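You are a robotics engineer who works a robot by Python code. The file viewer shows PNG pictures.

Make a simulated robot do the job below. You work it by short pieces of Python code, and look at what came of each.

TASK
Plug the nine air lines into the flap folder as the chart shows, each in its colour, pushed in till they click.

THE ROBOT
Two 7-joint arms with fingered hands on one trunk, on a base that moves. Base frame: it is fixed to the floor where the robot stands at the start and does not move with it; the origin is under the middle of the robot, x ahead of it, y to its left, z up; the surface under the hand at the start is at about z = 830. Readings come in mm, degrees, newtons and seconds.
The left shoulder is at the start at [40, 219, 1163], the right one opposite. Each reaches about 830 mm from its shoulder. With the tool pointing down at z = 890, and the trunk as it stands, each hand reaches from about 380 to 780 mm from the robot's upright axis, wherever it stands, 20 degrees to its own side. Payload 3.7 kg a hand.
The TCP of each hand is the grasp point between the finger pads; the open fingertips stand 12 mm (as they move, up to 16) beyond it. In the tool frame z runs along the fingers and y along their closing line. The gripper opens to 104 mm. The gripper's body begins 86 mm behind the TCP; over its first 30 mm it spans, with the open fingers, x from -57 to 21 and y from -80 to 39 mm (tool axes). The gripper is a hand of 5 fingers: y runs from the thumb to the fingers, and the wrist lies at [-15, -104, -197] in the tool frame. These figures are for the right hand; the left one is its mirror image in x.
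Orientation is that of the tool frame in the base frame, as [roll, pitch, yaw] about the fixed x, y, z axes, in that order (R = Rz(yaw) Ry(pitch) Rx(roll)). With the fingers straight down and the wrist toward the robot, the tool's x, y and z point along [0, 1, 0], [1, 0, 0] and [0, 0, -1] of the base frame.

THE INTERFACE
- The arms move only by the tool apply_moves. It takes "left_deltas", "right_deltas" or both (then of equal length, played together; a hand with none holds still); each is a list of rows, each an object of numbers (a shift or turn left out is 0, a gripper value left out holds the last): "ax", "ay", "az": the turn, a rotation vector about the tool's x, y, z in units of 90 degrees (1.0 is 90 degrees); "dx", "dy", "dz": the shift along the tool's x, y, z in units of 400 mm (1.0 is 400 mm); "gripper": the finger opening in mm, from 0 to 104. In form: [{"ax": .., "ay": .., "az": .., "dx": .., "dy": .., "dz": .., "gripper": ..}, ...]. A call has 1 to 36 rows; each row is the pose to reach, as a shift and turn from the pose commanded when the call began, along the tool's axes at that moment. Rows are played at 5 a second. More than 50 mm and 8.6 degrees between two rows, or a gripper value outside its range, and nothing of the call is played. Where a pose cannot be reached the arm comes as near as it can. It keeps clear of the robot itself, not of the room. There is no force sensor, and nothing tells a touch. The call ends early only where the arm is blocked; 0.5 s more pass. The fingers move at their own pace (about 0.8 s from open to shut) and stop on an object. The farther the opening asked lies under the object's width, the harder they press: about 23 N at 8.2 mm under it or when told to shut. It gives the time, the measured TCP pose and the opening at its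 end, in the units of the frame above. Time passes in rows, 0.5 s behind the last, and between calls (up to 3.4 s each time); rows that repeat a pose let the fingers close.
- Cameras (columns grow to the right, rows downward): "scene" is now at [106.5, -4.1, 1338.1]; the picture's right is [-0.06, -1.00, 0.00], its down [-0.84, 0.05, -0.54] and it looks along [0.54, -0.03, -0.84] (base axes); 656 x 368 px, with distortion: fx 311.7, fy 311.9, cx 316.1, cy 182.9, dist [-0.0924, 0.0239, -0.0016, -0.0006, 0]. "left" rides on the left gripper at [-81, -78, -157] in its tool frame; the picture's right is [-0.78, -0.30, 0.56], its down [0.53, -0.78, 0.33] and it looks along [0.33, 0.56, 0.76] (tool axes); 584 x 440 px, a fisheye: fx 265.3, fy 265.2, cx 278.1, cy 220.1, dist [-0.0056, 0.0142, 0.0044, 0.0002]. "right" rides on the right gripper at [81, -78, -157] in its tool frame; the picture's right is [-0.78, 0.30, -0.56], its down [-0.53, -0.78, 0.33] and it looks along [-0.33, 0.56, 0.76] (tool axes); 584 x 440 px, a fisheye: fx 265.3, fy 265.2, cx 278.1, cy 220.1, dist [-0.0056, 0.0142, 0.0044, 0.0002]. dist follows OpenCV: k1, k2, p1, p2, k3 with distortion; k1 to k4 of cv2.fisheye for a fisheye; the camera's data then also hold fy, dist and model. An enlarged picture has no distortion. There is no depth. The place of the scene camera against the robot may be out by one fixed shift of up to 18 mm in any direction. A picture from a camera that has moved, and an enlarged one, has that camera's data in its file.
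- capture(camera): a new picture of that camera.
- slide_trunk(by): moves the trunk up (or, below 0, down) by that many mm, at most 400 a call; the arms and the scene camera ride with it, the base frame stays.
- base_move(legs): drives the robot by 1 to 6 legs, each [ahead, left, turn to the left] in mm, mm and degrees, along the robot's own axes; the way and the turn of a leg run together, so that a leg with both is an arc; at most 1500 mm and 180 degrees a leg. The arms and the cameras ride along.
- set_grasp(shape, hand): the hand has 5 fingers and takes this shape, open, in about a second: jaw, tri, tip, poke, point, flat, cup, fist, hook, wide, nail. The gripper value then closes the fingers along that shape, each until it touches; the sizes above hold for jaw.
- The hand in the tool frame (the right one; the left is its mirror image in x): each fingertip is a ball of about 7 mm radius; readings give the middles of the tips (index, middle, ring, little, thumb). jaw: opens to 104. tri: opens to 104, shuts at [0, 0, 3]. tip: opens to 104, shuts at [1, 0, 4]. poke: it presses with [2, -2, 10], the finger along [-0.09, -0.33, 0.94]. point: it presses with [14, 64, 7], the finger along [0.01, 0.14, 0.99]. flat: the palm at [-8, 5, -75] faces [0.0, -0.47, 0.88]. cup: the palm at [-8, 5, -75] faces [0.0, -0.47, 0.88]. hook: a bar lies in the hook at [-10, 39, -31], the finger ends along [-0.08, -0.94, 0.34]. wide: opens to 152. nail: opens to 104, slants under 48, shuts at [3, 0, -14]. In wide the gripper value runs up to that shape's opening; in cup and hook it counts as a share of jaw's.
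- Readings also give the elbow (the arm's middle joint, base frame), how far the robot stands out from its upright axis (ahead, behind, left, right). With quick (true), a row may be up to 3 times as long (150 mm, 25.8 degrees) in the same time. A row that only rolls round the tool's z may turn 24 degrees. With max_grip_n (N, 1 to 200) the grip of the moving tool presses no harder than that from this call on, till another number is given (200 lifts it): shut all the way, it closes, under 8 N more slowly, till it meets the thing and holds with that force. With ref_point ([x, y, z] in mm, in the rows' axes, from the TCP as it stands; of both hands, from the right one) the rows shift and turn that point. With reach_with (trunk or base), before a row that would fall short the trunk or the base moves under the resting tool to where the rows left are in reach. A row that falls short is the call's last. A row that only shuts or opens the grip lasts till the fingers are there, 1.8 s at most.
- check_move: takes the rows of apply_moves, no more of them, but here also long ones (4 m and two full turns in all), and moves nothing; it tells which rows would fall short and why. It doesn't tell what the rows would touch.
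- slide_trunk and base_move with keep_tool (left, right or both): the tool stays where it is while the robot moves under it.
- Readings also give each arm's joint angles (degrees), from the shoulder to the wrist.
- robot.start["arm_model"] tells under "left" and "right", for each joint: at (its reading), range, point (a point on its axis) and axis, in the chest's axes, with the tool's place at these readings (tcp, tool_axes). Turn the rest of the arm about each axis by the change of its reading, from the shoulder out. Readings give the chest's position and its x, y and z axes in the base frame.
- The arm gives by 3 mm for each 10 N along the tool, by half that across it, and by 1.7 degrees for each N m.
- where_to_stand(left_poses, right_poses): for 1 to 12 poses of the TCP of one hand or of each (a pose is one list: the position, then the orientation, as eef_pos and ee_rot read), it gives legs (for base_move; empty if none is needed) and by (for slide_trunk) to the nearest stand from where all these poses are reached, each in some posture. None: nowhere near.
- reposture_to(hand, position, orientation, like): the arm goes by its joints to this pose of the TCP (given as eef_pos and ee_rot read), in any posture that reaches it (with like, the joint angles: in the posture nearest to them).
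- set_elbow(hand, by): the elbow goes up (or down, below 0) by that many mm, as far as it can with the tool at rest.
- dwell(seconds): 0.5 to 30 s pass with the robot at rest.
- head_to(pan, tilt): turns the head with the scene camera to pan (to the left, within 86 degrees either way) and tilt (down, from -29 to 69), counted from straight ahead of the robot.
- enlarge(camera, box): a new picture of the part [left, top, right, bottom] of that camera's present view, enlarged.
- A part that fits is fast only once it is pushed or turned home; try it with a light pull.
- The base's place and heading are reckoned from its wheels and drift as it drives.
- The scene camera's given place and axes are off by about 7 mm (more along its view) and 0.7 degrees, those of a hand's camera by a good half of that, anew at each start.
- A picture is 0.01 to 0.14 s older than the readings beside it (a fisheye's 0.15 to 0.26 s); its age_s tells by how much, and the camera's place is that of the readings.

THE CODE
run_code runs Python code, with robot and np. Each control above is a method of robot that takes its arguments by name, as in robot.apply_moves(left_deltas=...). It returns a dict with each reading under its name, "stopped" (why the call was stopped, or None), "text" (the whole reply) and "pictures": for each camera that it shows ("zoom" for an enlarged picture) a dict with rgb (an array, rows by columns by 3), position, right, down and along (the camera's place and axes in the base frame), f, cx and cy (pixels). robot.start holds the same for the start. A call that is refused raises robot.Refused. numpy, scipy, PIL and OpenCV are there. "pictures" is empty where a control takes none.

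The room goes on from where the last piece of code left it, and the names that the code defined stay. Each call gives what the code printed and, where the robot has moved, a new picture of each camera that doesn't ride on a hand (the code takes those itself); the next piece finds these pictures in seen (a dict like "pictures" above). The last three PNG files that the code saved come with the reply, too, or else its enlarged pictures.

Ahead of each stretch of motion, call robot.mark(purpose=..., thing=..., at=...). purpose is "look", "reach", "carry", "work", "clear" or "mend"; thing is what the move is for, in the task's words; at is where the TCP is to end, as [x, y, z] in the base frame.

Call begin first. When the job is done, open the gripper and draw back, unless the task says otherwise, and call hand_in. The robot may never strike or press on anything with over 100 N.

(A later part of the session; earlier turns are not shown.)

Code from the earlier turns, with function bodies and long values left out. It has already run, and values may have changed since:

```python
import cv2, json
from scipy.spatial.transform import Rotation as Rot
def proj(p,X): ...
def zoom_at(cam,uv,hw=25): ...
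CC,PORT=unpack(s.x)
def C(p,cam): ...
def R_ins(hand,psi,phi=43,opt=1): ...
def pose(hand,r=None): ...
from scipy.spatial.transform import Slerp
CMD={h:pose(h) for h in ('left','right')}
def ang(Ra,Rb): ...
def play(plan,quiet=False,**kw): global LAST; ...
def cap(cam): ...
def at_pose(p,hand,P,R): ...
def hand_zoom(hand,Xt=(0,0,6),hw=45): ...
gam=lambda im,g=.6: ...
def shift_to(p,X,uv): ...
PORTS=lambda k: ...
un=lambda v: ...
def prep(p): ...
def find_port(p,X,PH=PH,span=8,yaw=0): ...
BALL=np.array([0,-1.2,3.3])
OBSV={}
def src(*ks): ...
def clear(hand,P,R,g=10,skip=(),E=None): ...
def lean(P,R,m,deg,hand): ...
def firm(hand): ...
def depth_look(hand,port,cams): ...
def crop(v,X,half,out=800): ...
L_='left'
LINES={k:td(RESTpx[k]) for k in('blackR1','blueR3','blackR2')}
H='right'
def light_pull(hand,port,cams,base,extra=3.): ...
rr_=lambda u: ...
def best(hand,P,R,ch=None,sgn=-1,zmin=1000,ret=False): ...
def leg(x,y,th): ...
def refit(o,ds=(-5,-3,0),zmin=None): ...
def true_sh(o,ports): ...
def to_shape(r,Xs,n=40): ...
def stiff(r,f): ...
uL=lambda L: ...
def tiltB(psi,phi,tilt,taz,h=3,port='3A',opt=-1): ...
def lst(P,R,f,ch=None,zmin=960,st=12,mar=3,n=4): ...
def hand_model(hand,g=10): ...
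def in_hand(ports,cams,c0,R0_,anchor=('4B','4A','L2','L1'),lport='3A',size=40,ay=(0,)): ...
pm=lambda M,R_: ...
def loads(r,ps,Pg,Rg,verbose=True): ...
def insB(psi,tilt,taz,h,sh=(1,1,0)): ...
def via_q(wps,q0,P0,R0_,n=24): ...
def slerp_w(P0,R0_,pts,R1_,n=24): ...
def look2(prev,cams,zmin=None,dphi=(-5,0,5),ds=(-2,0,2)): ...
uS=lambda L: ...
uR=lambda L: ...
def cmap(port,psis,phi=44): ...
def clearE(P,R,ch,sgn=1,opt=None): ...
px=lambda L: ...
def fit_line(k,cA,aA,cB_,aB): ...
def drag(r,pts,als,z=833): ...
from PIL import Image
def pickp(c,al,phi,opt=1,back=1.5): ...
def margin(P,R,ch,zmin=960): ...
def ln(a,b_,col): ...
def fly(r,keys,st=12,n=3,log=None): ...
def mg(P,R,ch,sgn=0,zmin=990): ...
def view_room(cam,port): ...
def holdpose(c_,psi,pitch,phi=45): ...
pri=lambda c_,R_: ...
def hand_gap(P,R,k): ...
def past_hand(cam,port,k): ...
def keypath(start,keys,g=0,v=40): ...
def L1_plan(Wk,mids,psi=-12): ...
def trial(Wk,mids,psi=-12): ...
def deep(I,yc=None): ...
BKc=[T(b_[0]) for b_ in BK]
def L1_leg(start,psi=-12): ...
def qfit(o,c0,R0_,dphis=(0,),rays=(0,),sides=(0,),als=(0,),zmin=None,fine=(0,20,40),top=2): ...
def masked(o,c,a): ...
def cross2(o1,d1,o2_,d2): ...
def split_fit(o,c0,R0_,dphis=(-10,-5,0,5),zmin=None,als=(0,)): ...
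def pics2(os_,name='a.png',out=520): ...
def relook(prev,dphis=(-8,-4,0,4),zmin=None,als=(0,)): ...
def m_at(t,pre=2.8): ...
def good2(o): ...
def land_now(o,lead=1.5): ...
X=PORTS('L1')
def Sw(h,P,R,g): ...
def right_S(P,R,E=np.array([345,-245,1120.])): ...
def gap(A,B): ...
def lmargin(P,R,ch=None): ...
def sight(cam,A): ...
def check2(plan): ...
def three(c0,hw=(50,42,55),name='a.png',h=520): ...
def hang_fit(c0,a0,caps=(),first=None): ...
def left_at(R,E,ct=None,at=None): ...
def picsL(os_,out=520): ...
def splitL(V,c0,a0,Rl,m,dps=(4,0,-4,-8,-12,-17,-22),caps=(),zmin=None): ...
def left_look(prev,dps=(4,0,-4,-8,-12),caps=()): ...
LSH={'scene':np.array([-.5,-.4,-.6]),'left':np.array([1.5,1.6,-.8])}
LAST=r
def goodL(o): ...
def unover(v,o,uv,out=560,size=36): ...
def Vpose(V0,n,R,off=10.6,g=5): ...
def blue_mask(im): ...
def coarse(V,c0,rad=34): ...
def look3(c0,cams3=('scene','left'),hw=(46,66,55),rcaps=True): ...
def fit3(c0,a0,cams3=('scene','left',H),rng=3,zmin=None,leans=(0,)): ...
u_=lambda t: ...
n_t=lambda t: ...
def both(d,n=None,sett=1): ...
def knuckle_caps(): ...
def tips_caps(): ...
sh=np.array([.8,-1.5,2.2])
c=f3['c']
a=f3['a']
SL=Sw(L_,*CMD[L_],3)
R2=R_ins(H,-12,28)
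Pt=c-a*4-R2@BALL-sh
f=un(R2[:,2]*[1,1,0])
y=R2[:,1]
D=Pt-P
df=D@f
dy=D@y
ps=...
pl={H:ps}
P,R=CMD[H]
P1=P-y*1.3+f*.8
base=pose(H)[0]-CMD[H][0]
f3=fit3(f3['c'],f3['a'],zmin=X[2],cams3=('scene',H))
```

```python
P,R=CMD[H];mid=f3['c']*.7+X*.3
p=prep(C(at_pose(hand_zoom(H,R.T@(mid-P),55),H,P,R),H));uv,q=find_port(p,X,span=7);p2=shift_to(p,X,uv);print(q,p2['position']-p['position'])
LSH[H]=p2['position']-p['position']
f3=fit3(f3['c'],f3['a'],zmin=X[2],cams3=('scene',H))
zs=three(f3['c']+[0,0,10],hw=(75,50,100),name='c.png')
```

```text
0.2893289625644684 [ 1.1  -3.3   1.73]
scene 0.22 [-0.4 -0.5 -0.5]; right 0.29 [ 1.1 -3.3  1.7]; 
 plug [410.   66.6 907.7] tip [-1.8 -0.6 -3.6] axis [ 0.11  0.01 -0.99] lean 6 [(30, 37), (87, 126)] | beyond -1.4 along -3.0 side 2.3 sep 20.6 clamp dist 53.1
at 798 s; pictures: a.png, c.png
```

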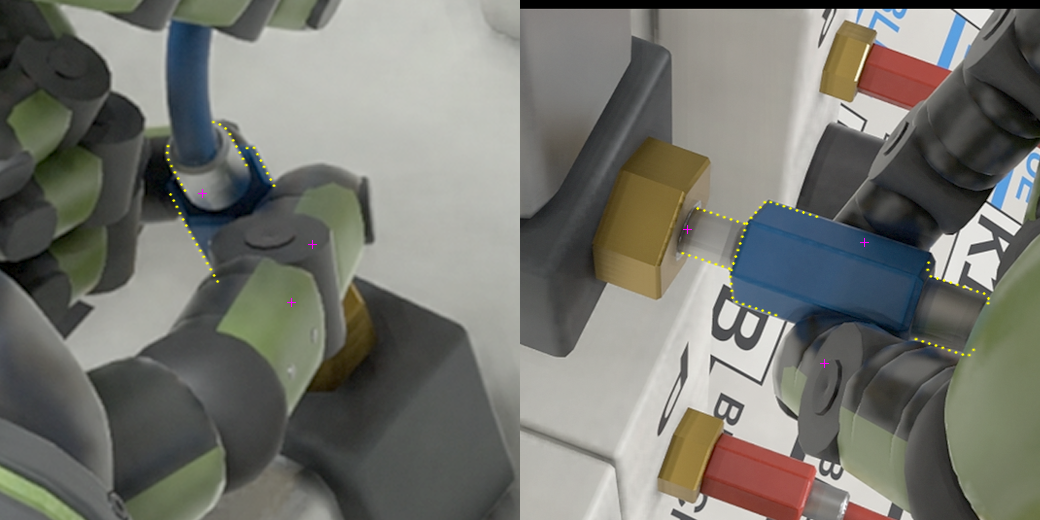

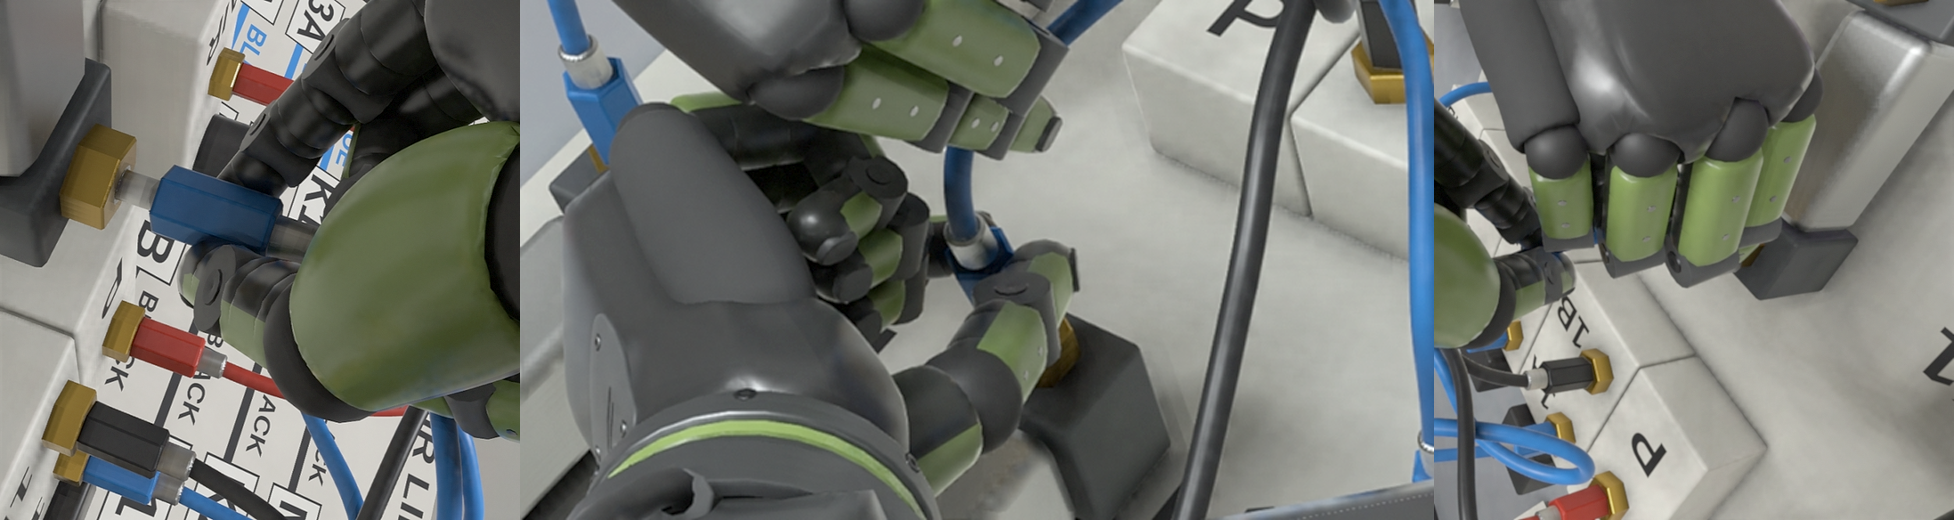

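```python
P,R=CMD[H];Pl,Rl=CMD[L_];m_=np.array(LAST['right_fingertips'])[[0,4]].mean(0)
rr=[(2,-1.5),(3,-4.5),(3.2,-8),(3.2,-13.5),(3.2,-18.5),(3.2,-22.5)];ll=[(2,-1.5),(3,-4),(3.5,-6),(3.5,-8.5),(3.5,-10),(3.5,-10.5)]
ps=[];pl_=[]
for i,((dx,dz),(lx,lz)) in enumerate(zip(rr,ll)):
    t=max(0,(i-1)/4);P2,R2=lean(P,R,m_,5*t+1e-4,H)
    ps.append((P2+[dx,.4*dx/3,dz]-un(R[:,1]*[1,1,0])*t*.6,R2,0));pl_.append((Pl+[lx,lx*.4,lz],Rl,0))
pl={H:ps,L_:pl_};print(check2(pl),gap(Sw(L_,*pl_[-1][:2],3),Sw(H,ps[-1][0]+[0,0,12],ps[-1][1],10)))
robot.mark(purpose='work',thing='blue air line plug into port L1',at=list(ps[-1][0]+[0,0,12]))
play(pl)
OBSV['scene']=cap('scene');o=depth_look(H,'L1',(H,'scene'))
```

```text
every row is in reach
left  12.666720486835736
right t 799.9 pos [418.5  64.7 897.5] err [ 7.59 -3.11  9.03] rot err 0.99 gap 7.7 q [ 55.   1. -94.  83. -17. -81.  26.] elbow [327.5, -287.5, 1037.3] chest z 1217.6
left t 799.9 pos [424.7  55.2 951. ] err [ 3.2  -4.35  4.2 ] rot err 0.29 gap 0.0 q [ 70.  21. -65.  58. -70.  88.  56.] elbow [111.8, 195.1, 1122.5] chest z 1217.6
depth -6.1 axis [ 0.09 -0.1  -0.99] [(43, 145), (17, 35)] q [0.35 0.3 ] tips [ 2.1  7.   2.7 -5.8 -5.4 -1.3] along [8.2, 1.6] phi 34
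at 800 s; pictures: scene, 2961_zoom.png, 2962_zoom.png
```

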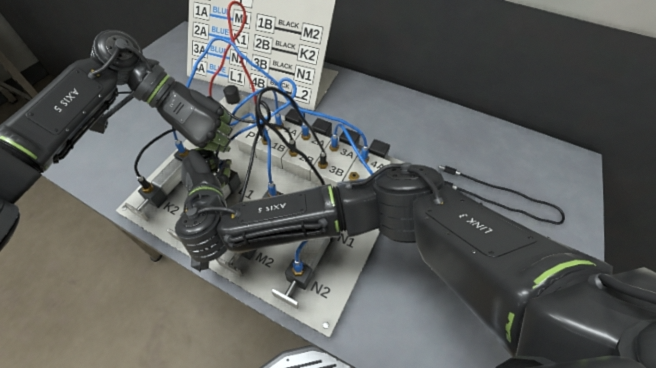

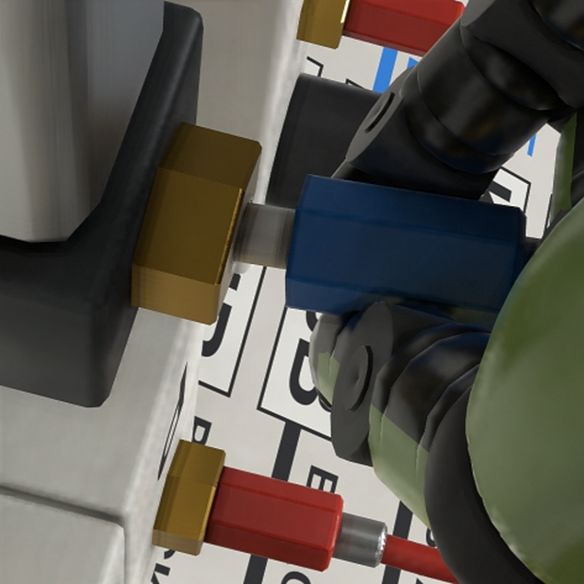

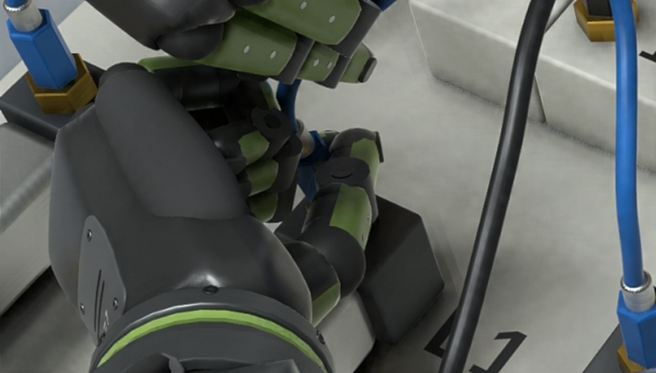

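```python
c0=X+[0,0,21]
zs=three(c0+[0,0,8],hw=(70,45,100),name='c.png')
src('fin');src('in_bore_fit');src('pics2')
print(np.array(LAST['right_fingertips']),np.array(LAST['left_fingertips'])[[0,4]])
print(o['c'],o['Rr'][:,0],o['sh'],o['P'])
```

```text
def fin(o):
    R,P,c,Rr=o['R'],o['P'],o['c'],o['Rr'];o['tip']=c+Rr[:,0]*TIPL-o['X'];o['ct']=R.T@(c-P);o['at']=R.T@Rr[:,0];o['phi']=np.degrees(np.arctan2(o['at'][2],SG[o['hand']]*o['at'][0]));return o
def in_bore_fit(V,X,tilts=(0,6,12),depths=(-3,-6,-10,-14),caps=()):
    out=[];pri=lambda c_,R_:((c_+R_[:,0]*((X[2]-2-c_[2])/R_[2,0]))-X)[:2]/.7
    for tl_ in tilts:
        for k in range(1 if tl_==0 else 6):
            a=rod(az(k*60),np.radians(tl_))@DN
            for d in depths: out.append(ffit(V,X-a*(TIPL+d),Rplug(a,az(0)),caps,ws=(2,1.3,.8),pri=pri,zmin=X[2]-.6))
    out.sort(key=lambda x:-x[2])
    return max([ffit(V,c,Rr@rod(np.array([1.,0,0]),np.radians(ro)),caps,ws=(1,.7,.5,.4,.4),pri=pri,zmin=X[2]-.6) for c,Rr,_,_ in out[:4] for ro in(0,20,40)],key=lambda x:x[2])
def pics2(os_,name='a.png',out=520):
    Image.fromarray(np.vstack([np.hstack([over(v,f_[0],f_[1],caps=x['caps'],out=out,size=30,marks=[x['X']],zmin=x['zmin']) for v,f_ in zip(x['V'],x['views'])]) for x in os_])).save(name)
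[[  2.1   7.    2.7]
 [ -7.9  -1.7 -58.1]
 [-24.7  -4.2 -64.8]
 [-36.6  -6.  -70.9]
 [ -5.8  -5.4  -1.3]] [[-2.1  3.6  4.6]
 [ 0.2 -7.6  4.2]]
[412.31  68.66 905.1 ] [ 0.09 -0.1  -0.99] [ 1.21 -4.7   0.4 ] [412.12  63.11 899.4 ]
at 800 s; pictures: c.png
```

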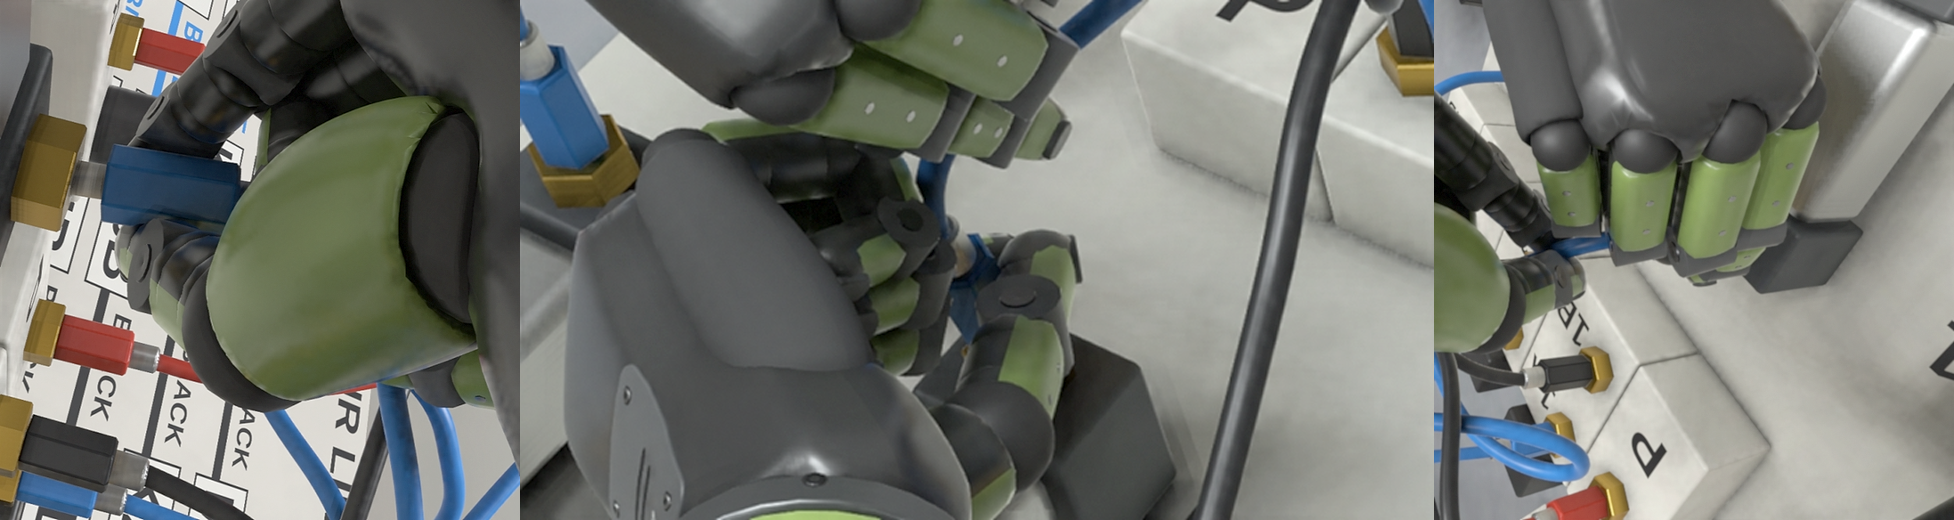

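```python
Pl,Rl=CMD[L_];eR=np.array([1.3,-2,.3]);Fp=np.array([411,68,924.])
for up in (3,6):
  SL=Sw(L_,Pl+[1.3,-2.4,1.6+up+2],Rl,3)
  for psi,phi in [(-12,20),(-12,24),(-12,28),(-5,24),(0,24),(0,28),(-20,22)]:
    R2=R_ins(H,psi,phi);Pt=Fp-R2@BALL
    print(up,psi,phi,'hands',gap(SL,Sw(H,Pt,R2,22)).round(1),gap(SL,Sw(H,Pt,R2,6)).round(1),'home',np.round(clear(H,Pt+[3,0,-12],R2,8),1))
print('now',gap(Sw(L_,pose(L_)[0],Rl,3),Sw(H,pose(H)[0],CMD[H][1],8)))
```

```text
3 -12 20 hands 17.3 20.3 home [ 6.1 39.8 33.   0. ]
3 -12 24 hands 12.1 15.1 home [16.2 45.5 34.   0. ]
3 -12 28 hands 6.9 9.7 home [26.1 51.7 35.5  0. ]
3 -5 24 hands 10.9 13.1 home [ 8.9 35.1 18.3  0. ]
3 0 24 hands 8.2 10.6 home [ 7.2 27.1  8.5  0. ]
3 0 28 hands 5.1 6.1 home [20.5 27.1 10.6  0. ]
3 -20 22 hands 10.4 13.3 home [24.6 58.5 49.4  0. ]
6 -12 20 hands 18.5 21.4 home [ 6.1 39.8 33.   0. ]
6 -12 24 hands 13.3 16.0 home [16.2 45.5 34.   0. ]
6 -12 28 hands 8.0 10.6 home [26.1 51.7 35.5  0. ]
6 -5 24 hands 12.3 14.9 home [ 8.9 35.1 18.3  0. ]
6 0 24 hands 9.8 12.6 home [ 7.2 27.1  8.5  0. ]
6 0 28 hands 6.6 8.0 home [20.5 27.1 10.6  0. ]
6 -20 22 hands 11.7 14.4 home [24.6 58.5 49.4  0. ]
now 11.973027953470499
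at 800 s; pictures: none, as the robot has not moved
```

```python
P,R=CMD[H];R2=R_ins(H,-12,27);Pt=Fp-R2@BALL-eR-f*.8
P1=P+[4.5,-1,9];Rm=Slerp([0,1],Rot.from_matrix([R,R2]))(.5).as_matrix()
ps=[(P1,R,0),(P1,R,23.),(P1,R,23.),(P1*.4+Pt*.6-f*1.5,Rm,23.),(Pt,R2,22.),(Pt,R2,22.)]
pl_=[(Pl+[0,0,z_],Rl,0) for z_ in (0,1,2.5,4.5,4.5,4.5)]
pl={H:ps,L_:pl_};print(check2(pl),Pt)
robot.mark(purpose='mend',thing='blue air line plug stalled in port L1: take it by the ferrule',at=list(Pt))
play(pl)
LSH[H]=np.array([1.1,-2.2,1.5])
f3=fit3(X+[-2.4,1,20.5],un(np.array([.09,-.03,-1])),zmin=X[2],cams3=('scene',H));print(LAST['right_elbow'])
zs=three(f3['c']+[0,0,14],hw=(70,45,100),name='c.png')
```

```text
every row is in reach
left  [406.29  71.95 925.2 ]
right t 801.7 pos [408.3  69.8 925. ] err [ 2.01 -2.15 -0.2 ] rot err 0.36 gap 22.3 q [ 59.  -1. -92.  86. -10. -86.  19.] elbow [329.1, -269.4, 1053.5] chest z 1217.6
left t 801.7 pos [422.9  57.1 953.6] err [ 1.4  -2.45  2.3 ] rot err 0.10 gap 0.0 q [ 70.  22. -65.  59. -70.  88.  56.] elbow [109.1, 192.6, 1125.9] chest z 1217.6
scene 0.36 [-0.4 -0.5 -0.5]; right 0.31 [ 1.1 -2.2  1.5]; 
 plug [408.3  66.4 904.7] tip [-4.5 -1.7 -6.7] axis [ 0.07 -0.03 -1.  ] lean 4 [(7, 22), (155, 177)] | beyond -2.7 along -20.6 side -2.5 sep 36.8 clamp dist 51.2
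[329.1, -269.4, 1053.5]
at 802 s; pictures: scene, a.png, c.png
```

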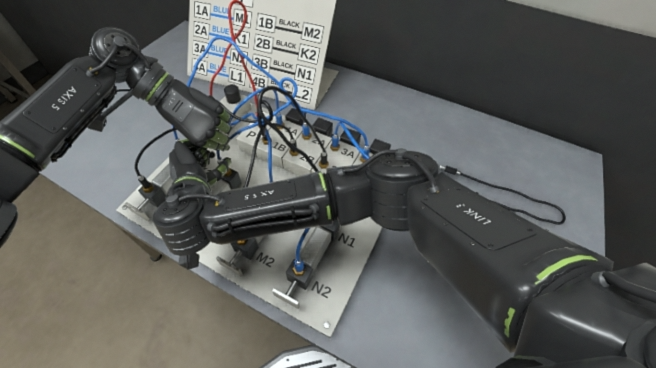

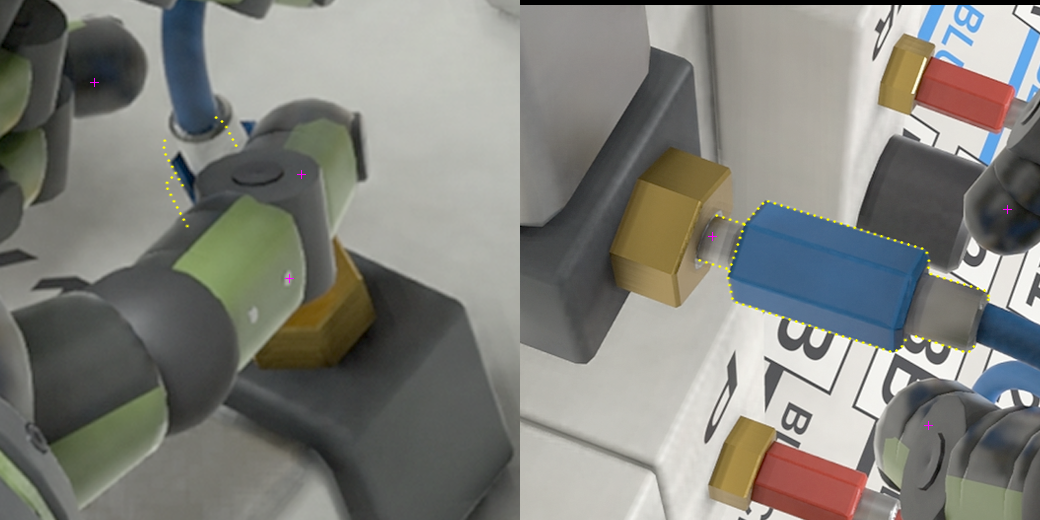

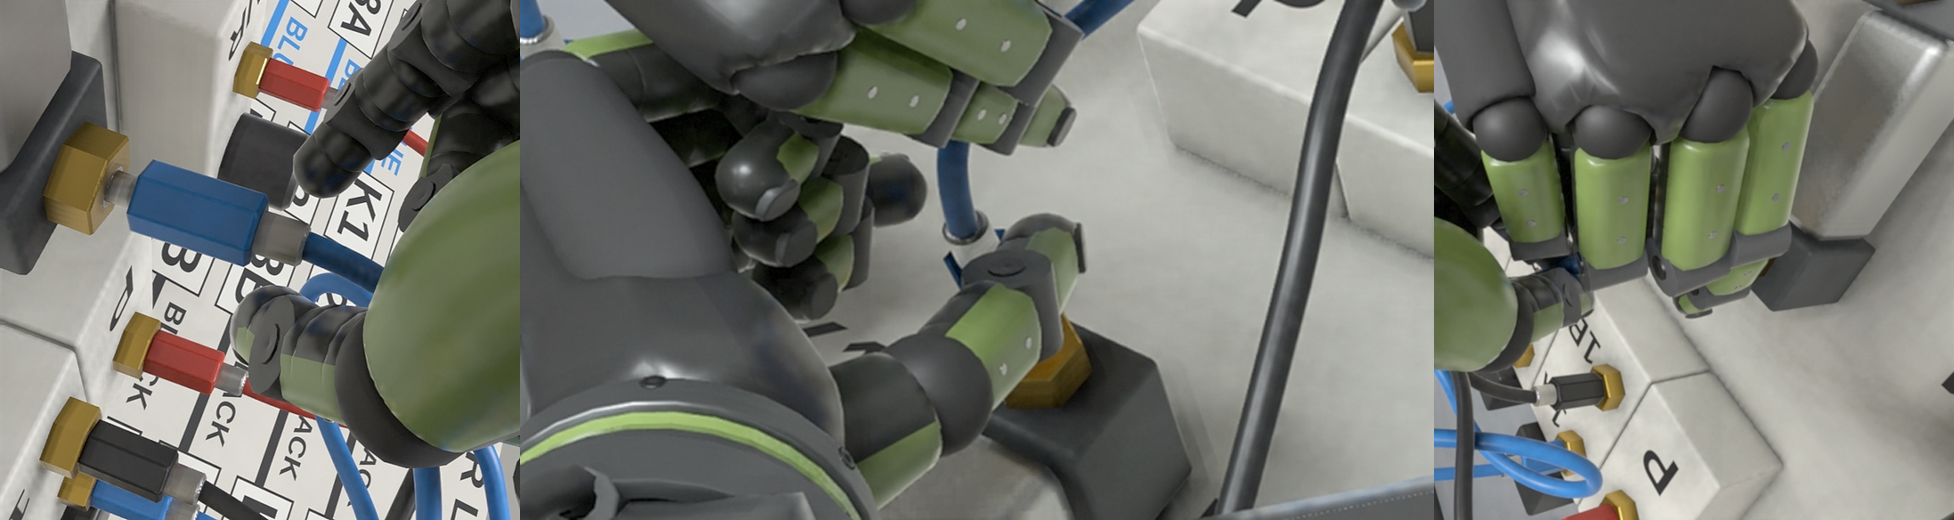

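```python
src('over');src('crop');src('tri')
V=f3['V']
def rel(V,c,pa,pb,size=38,out=520):
    res=[]
    for pts in (pa,pb):
        A=np.zeros((3,3));b_=np.zeros(3)
        for v,uv in zip(V,pts):
            im,M_=crop(v,c,size,out);u=(np.array(uv,float)-M_[:,2])/M_[0,0]
            d=un(np.array(v['right'])*(u[0]-v['cx'])/v['f']+np.array(v['down'])*(u[1]-v['cy'])/v['f']+np.array(v['along']));Q=np.eye(3)-np.outer(d,d);A+=Q;b_+=Q@v['position']
        res.append(np.linalg.solve(A,b_))
    return res
I_,Ft=rel(V,f3['c'],[(100,65),(1008-520,210)],[(200,118),(981-520,322)])
R=CMD[H][1];ft=np.array(LAST['right_fingertips']);Mm=I_+R@((ft[4]-ft[0])/2)
print(I_,Ft,Mm,'ferrule top - mid',Ft-Mm,'f',(Ft-Mm)@f,'y',(Ft-Mm)@y, 'reading mid',pose(H)[0]+R@(ft[0]+ft[4])/2)
```

```text
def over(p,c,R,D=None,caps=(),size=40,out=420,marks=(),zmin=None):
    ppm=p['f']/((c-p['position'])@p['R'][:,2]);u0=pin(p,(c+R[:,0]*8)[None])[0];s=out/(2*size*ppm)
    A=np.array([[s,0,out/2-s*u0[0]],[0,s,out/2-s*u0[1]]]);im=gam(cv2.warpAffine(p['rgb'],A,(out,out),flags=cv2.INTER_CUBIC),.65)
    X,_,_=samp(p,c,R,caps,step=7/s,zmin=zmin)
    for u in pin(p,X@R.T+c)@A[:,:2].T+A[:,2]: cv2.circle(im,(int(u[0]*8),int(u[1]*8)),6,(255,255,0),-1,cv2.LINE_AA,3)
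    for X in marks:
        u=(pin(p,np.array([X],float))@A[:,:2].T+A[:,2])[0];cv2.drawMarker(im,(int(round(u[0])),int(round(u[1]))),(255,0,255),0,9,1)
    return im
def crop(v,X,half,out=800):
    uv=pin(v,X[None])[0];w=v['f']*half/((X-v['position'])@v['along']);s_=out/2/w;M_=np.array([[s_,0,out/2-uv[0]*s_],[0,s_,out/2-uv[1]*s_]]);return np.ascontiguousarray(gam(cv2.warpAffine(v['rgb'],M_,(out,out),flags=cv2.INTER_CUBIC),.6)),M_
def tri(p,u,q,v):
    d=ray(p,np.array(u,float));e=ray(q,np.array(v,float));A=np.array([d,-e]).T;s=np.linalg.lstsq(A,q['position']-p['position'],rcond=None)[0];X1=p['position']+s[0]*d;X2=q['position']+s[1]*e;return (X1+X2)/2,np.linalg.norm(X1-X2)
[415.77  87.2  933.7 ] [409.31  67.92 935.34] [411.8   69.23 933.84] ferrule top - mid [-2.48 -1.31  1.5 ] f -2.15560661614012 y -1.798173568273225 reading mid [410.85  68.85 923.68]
at 802 s; pictures: none, as the robot has not moved
```

```python
P,R=CMD[H];Pl,Rl=CMD[L_];P1=P-f*3-y*1.6+[0,0,-1.8]
robot.mark(purpose='work',thing='blue air line plug into port L1',at=list(P1+[2,0,-8]))
play({H:[(P1,R,20.),(P1,R,20.),(P1,R,0),(P1,R,0)]},max_grip_n=19)
ft=np.array(LAST['right_fingertips']);print(ft[[0,4]].ravel());base=pose(H)[0]-CMD[H][0]
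zs=three(f3['c']+[0,0,8],hw=(60,40,100),name='b.png')
if ft[0][1]-ft[4][1]>15 and abs(base[0]-1.5)<2:
    m_=ft[[0,4]].mean(0);ps=[];pl_=[]
    for i,(dx,dz,lz) in enumerate([(1,-3,-1),(1.5,-8,-3),(1.5,-13,-5.5),(1.2,-18,-7)]):
        P2,R2=lean(P1,R,m_,4*(i+1)/4,H);ps.append((P2+[dx,-.3*dx,dz],R2,0));pl_.append((Pl+[0,0,lz],Rl,0))
    play({H:ps,L_:pl_})
    o=depth_look(H,'L1',(H,'scene'))
    zs=three(f3['c']+[0,0,2],hw=(60,40,100),name='c.png')
```

```text
right t 804.1 pos [405.   69.8 922.6] err [ 1.98 -1.21 -0.8 ] rot err 0.28 gap 3.0 q [ 59.  -1. -92.  86. -10. -87.  19.] elbow [328.7, -268.8, 1049.8] chest z 1217.6
[  1.    6.8   3.5   1.2 -10.4   3.1]
right t 805.4 pos [405.4  70.7 914.2] err [1.21 0.22 8.68] rot err 0.48 gap 2.2 q [ 57.  -1. -94.  86. -15. -85.  24.] elbow [325.1, -275.6, 1045.4] chest z 1217.3
left t 805.4 pos [422.3  57.1 946.6] err [ 0.8  -2.45  2.3 ] rot err 0.20 gap 0.0 q [ 70.  21. -66.  58. -70.  88.  55.] elbow [111.3, 188.8, 1120.8] chest z 1217.3
depth -12.7 axis [ 0.03 -0.03 -1.  ] [(95, 118), (6, 12)] q [0.37 0.3 ] tips [  1.    6.8   3.5  -2.5 -10.    2.6] along [-15.4, -17.2] phi 29
at 805 s; pictures: scene, b.png, c.png
```

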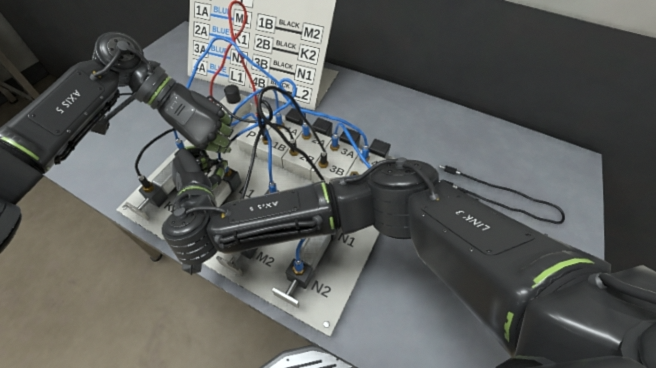

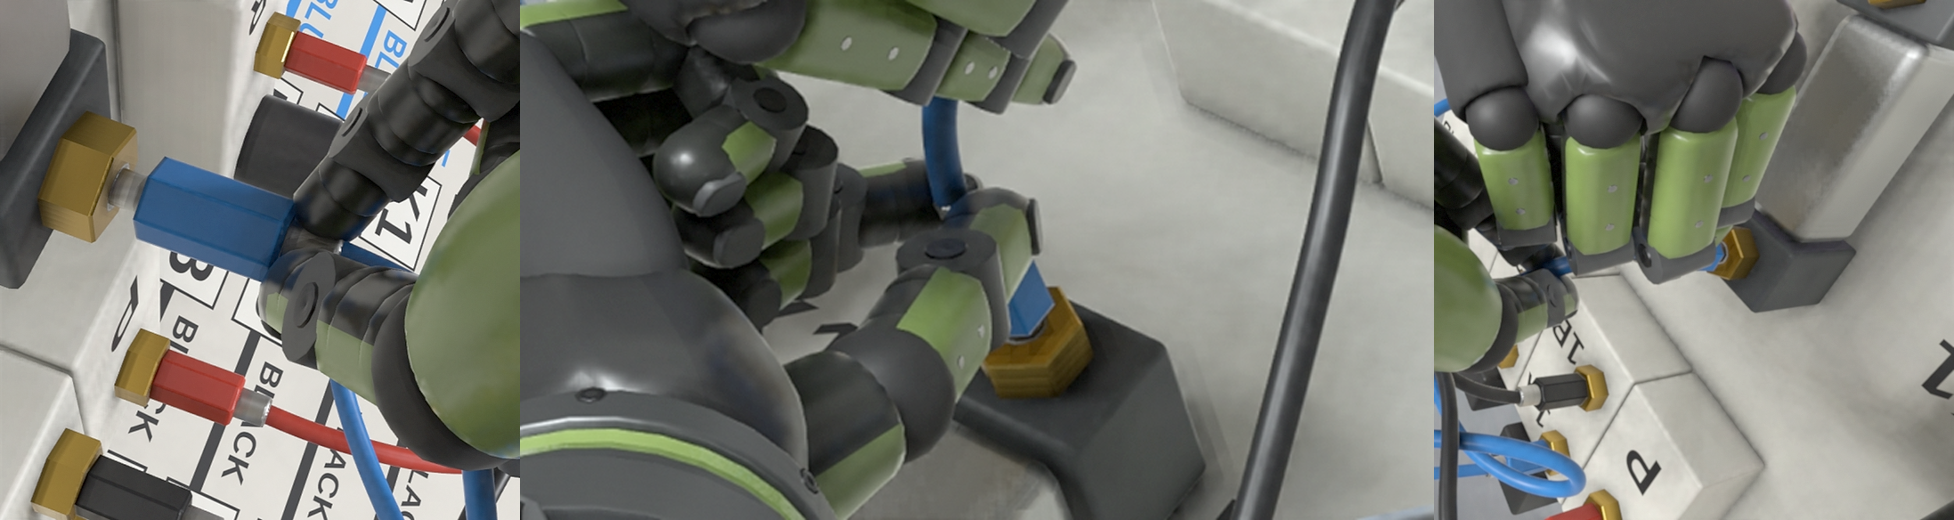

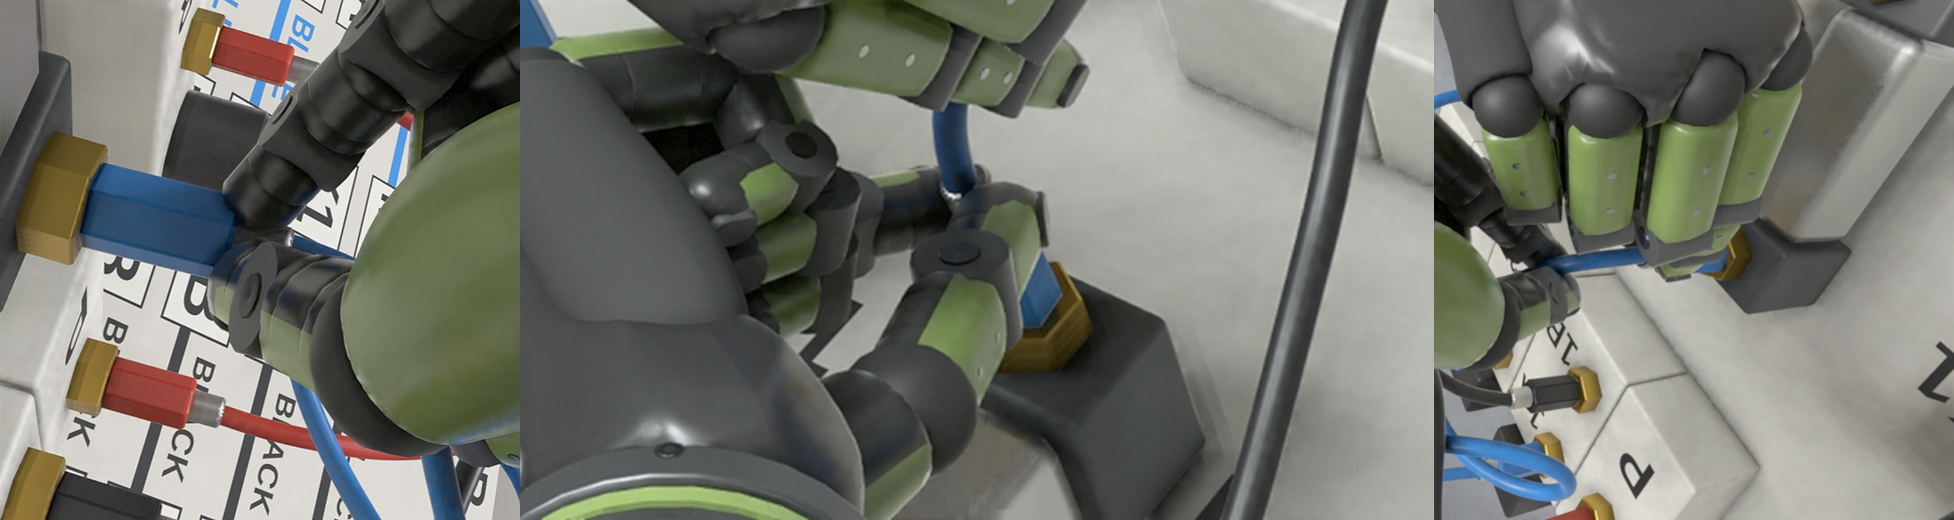

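```python
P,R=pose(H);z=hand_zoom(H,R.T@(X+[0,0,3]-P),24)
z2=zoom_at('scene',proj(C(cap('scene'),'scene'),X+[0,0,3]),16)
Image.fromarray(np.hstack([gam(cv2.resize(z['rgb'],(700,700),interpolation=cv2.INTER_CUBIC),.6),gam(cv2.resize(z2['rgb'],(int(700*z2['rgb'].shape[1]/z2['rgb'].shape[0]),700),interpolation=cv2.INTER_CUBIC),.7)])).save('a.png')
```

```text
at 805 s; pictures: a.png
```

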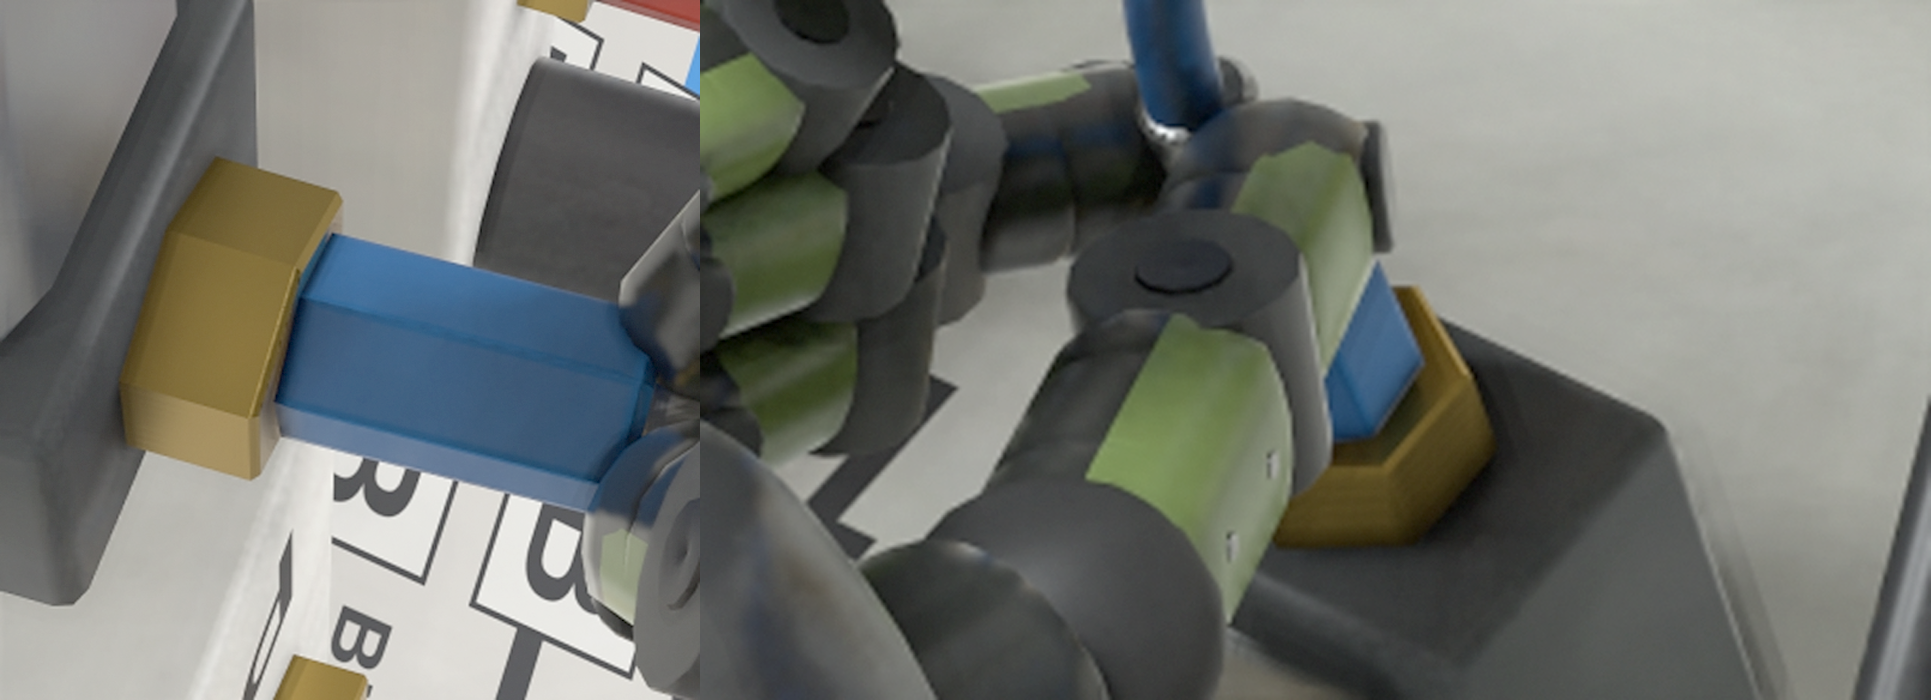

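```python
Pl,Rl=CMD[L_];zl=Rl[:,2]
pl_=[(Pl,Rl,26.),(Pl,Rl,26.),(Pl-zl*12+[-2,2,0],Rl,28.),(Pl-zl*36+[-6,6,0],Rl,30.),(Pl-zl*62+[-10,10,0],Rl,30.)]
print(check2({L_:pl_}),[round(gap(Sw(L_,p_,Rl,g_),Sw(H,pose(H)[0],CMD[H][1],6)),1) for p_,_,g_ in pl_])
robot.mark(purpose='clear',thing='blue air line at port L1',at=list(pl_[-1][0]))
play({L_:pl_})
zs=three(X+[0,0,55],hw=(100,80,130),name='b.png')
o=light_pull(H,'L1',(H,'scene'),base,2.5)
P,R=pose(H);z=hand_zoom(H,R.T@(X+[0,0,10]-P),36);Image.fromarray(gam(z['rgb'],.6)).save('c.png')
```

```text
every row is in reach
left  [np.float64(14.0), np.float64(14.0), np.float64(15.5), np.float64(10.9), np.float64(16.0)]
left t 807.5 pos [ 387.7   82.8 1000.2] err [ 1.4  -1.3   1.15] rot err 0.10 gap 29.2 q [ 72.  30. -63.  69. -67.  91.  62.] elbow [81.1, 223.8, 1137.8] chest z 1216.9
pull: give [-2.1  0.8  0.5] depth -12.9 axis [-0.04  0.01 -1.  ] [(102, 114), (10, 21)] q [0.37 0.3 ] tips [ 1.3  4.8  3.5 -0.8 -9.1  2.2] along [-16.3, -17.8] phi 25
at 808 s; pictures: scene, b.png, c.png
```

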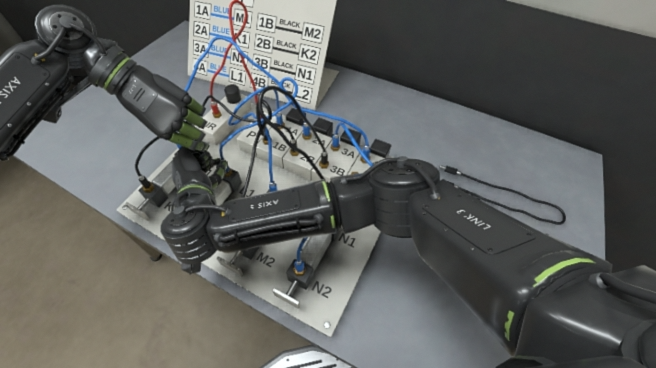

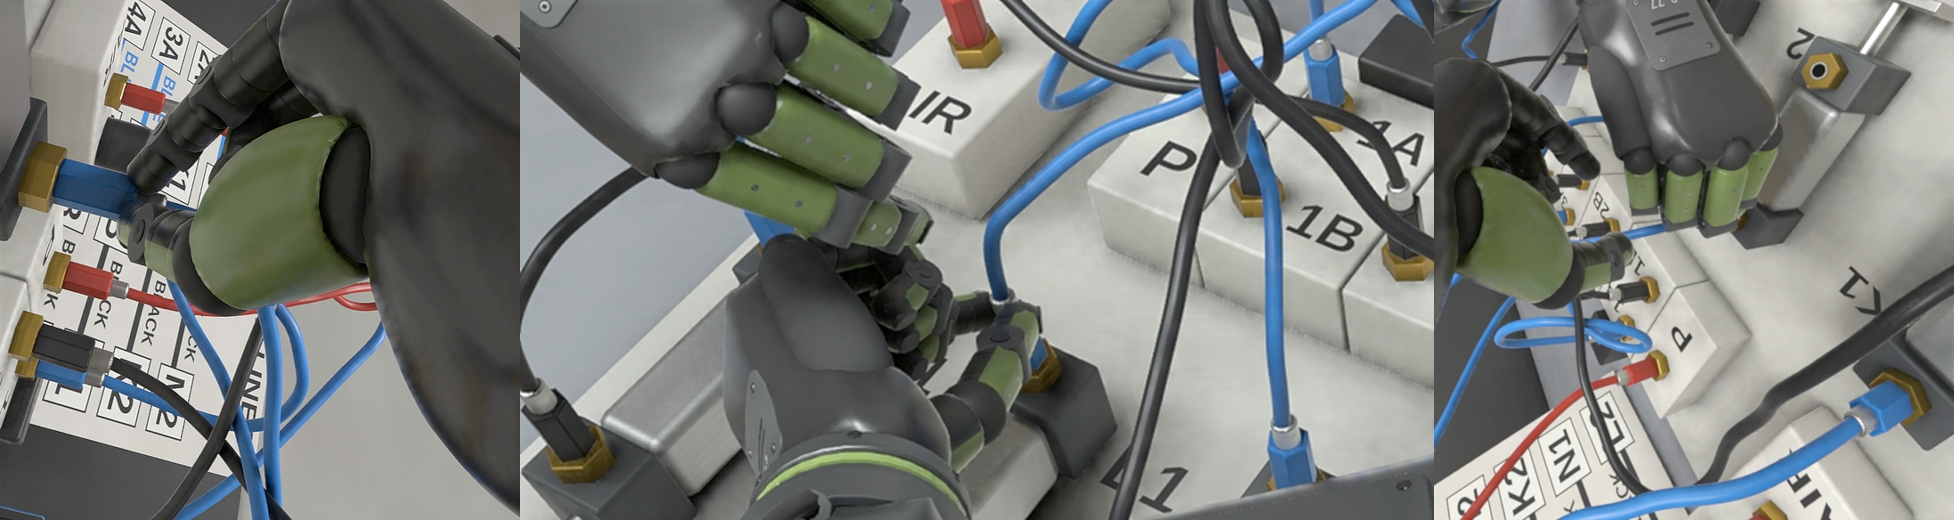

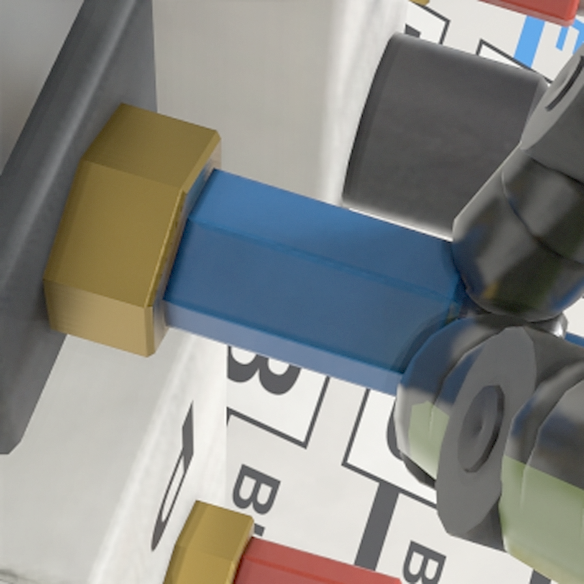

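```python
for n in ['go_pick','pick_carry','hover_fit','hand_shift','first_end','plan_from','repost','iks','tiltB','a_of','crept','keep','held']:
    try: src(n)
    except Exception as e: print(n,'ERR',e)
print({k:PORTS(k).round(1) for k in PORT});print(LINES['blackR1'].round(0).tolist());print(BKc)
```

```text
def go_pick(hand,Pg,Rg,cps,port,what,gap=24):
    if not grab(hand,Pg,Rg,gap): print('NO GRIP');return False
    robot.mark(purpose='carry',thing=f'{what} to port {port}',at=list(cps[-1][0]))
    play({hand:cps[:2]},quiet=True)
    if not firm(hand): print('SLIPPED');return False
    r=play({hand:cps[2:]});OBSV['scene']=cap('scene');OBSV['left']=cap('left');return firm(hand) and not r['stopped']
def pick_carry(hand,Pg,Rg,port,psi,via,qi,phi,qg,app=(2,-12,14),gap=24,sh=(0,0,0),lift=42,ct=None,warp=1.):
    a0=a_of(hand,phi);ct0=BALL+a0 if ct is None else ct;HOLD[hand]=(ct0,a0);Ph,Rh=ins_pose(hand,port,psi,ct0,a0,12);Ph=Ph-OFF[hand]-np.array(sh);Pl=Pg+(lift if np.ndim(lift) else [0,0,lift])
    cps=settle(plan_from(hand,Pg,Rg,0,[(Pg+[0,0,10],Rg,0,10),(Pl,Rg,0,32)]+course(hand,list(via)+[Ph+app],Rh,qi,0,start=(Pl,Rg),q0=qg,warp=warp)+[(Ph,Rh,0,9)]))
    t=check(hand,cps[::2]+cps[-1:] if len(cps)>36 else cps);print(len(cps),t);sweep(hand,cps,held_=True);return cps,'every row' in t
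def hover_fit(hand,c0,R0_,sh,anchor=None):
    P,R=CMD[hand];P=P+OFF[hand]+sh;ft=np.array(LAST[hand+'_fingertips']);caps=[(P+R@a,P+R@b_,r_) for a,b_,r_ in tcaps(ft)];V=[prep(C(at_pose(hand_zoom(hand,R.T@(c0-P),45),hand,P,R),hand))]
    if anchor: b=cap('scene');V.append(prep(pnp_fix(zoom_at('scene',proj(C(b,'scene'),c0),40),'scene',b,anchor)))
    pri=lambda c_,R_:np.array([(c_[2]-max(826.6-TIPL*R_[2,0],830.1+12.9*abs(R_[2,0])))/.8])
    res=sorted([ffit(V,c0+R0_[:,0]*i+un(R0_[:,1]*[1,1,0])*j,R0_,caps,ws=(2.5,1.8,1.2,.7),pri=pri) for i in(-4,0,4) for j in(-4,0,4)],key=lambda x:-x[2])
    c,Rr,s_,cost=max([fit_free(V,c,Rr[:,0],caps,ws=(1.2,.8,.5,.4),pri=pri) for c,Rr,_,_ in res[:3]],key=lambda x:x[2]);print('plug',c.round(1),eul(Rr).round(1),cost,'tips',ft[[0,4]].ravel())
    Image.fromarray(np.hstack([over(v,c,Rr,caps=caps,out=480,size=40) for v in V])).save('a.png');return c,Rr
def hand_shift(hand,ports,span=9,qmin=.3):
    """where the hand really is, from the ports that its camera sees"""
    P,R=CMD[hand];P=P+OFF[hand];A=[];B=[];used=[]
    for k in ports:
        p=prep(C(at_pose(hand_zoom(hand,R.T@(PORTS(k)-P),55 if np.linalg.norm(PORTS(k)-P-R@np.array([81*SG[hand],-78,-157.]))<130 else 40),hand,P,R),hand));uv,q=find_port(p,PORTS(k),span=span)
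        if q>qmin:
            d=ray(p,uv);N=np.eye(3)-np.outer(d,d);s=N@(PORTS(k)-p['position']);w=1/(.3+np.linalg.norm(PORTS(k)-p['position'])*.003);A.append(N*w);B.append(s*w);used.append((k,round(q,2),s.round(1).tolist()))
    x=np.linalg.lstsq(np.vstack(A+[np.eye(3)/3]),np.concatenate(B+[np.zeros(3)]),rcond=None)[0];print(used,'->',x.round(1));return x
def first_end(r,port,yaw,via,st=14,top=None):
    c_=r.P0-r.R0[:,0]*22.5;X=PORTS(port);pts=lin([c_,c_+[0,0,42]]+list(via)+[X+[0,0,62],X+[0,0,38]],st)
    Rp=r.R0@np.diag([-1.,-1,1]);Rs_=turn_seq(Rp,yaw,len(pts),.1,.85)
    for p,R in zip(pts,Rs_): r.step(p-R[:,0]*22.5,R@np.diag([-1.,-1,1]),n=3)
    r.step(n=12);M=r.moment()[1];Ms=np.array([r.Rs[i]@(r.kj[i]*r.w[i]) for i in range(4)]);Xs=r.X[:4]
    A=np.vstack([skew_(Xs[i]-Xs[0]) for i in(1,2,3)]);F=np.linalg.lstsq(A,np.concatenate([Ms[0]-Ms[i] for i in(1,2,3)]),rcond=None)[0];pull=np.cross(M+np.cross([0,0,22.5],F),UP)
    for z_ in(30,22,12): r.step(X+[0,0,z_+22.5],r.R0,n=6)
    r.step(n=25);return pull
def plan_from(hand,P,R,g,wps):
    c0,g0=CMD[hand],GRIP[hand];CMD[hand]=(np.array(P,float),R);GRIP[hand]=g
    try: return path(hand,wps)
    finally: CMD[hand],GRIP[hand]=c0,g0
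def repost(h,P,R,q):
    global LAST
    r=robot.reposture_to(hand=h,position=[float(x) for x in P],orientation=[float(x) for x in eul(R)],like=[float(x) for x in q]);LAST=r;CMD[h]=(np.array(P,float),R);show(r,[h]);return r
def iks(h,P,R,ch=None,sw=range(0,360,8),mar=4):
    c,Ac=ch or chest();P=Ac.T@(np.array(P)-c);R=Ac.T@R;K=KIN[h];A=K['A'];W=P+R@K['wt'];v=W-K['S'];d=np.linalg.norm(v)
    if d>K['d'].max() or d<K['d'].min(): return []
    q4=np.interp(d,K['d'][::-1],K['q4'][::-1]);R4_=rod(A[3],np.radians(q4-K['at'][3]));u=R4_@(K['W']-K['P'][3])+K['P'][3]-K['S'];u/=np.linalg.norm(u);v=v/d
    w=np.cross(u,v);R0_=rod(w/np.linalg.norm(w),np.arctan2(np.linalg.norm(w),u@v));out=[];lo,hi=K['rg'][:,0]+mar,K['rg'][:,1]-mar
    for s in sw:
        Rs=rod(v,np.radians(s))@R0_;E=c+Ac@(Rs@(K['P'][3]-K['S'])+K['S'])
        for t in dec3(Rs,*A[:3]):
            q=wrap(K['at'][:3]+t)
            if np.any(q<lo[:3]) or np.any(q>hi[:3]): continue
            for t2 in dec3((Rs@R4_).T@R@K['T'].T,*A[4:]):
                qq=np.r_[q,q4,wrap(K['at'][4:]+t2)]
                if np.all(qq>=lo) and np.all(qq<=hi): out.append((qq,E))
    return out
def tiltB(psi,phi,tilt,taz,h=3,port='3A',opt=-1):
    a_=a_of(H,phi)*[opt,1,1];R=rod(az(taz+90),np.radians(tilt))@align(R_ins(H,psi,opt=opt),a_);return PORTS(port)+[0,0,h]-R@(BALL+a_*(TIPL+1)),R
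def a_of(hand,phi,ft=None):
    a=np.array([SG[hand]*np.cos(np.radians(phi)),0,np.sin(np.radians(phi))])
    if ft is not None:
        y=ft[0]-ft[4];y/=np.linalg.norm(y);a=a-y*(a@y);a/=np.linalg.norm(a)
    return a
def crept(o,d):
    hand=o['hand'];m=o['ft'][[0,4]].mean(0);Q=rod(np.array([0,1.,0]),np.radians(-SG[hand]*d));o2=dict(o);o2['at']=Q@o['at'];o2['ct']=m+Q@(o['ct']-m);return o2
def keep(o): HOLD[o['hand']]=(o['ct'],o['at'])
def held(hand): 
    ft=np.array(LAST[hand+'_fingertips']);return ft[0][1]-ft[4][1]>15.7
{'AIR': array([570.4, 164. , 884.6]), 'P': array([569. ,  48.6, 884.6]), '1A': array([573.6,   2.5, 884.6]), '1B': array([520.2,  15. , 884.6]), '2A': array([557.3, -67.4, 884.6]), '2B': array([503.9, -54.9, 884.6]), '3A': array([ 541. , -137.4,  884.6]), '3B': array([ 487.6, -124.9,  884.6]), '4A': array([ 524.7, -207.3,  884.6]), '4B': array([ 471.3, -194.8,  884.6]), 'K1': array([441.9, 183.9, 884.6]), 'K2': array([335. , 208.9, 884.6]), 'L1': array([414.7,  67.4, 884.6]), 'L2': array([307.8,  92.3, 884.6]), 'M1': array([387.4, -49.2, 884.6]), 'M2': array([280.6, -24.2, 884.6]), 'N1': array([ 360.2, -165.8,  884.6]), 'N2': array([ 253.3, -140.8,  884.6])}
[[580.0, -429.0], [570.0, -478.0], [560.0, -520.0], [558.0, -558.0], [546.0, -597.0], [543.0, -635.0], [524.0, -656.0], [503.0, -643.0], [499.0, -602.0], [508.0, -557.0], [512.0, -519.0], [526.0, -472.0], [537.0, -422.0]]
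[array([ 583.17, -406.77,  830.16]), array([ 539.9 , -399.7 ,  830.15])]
at 808 s; pictures: none, as the robot has not moved
```

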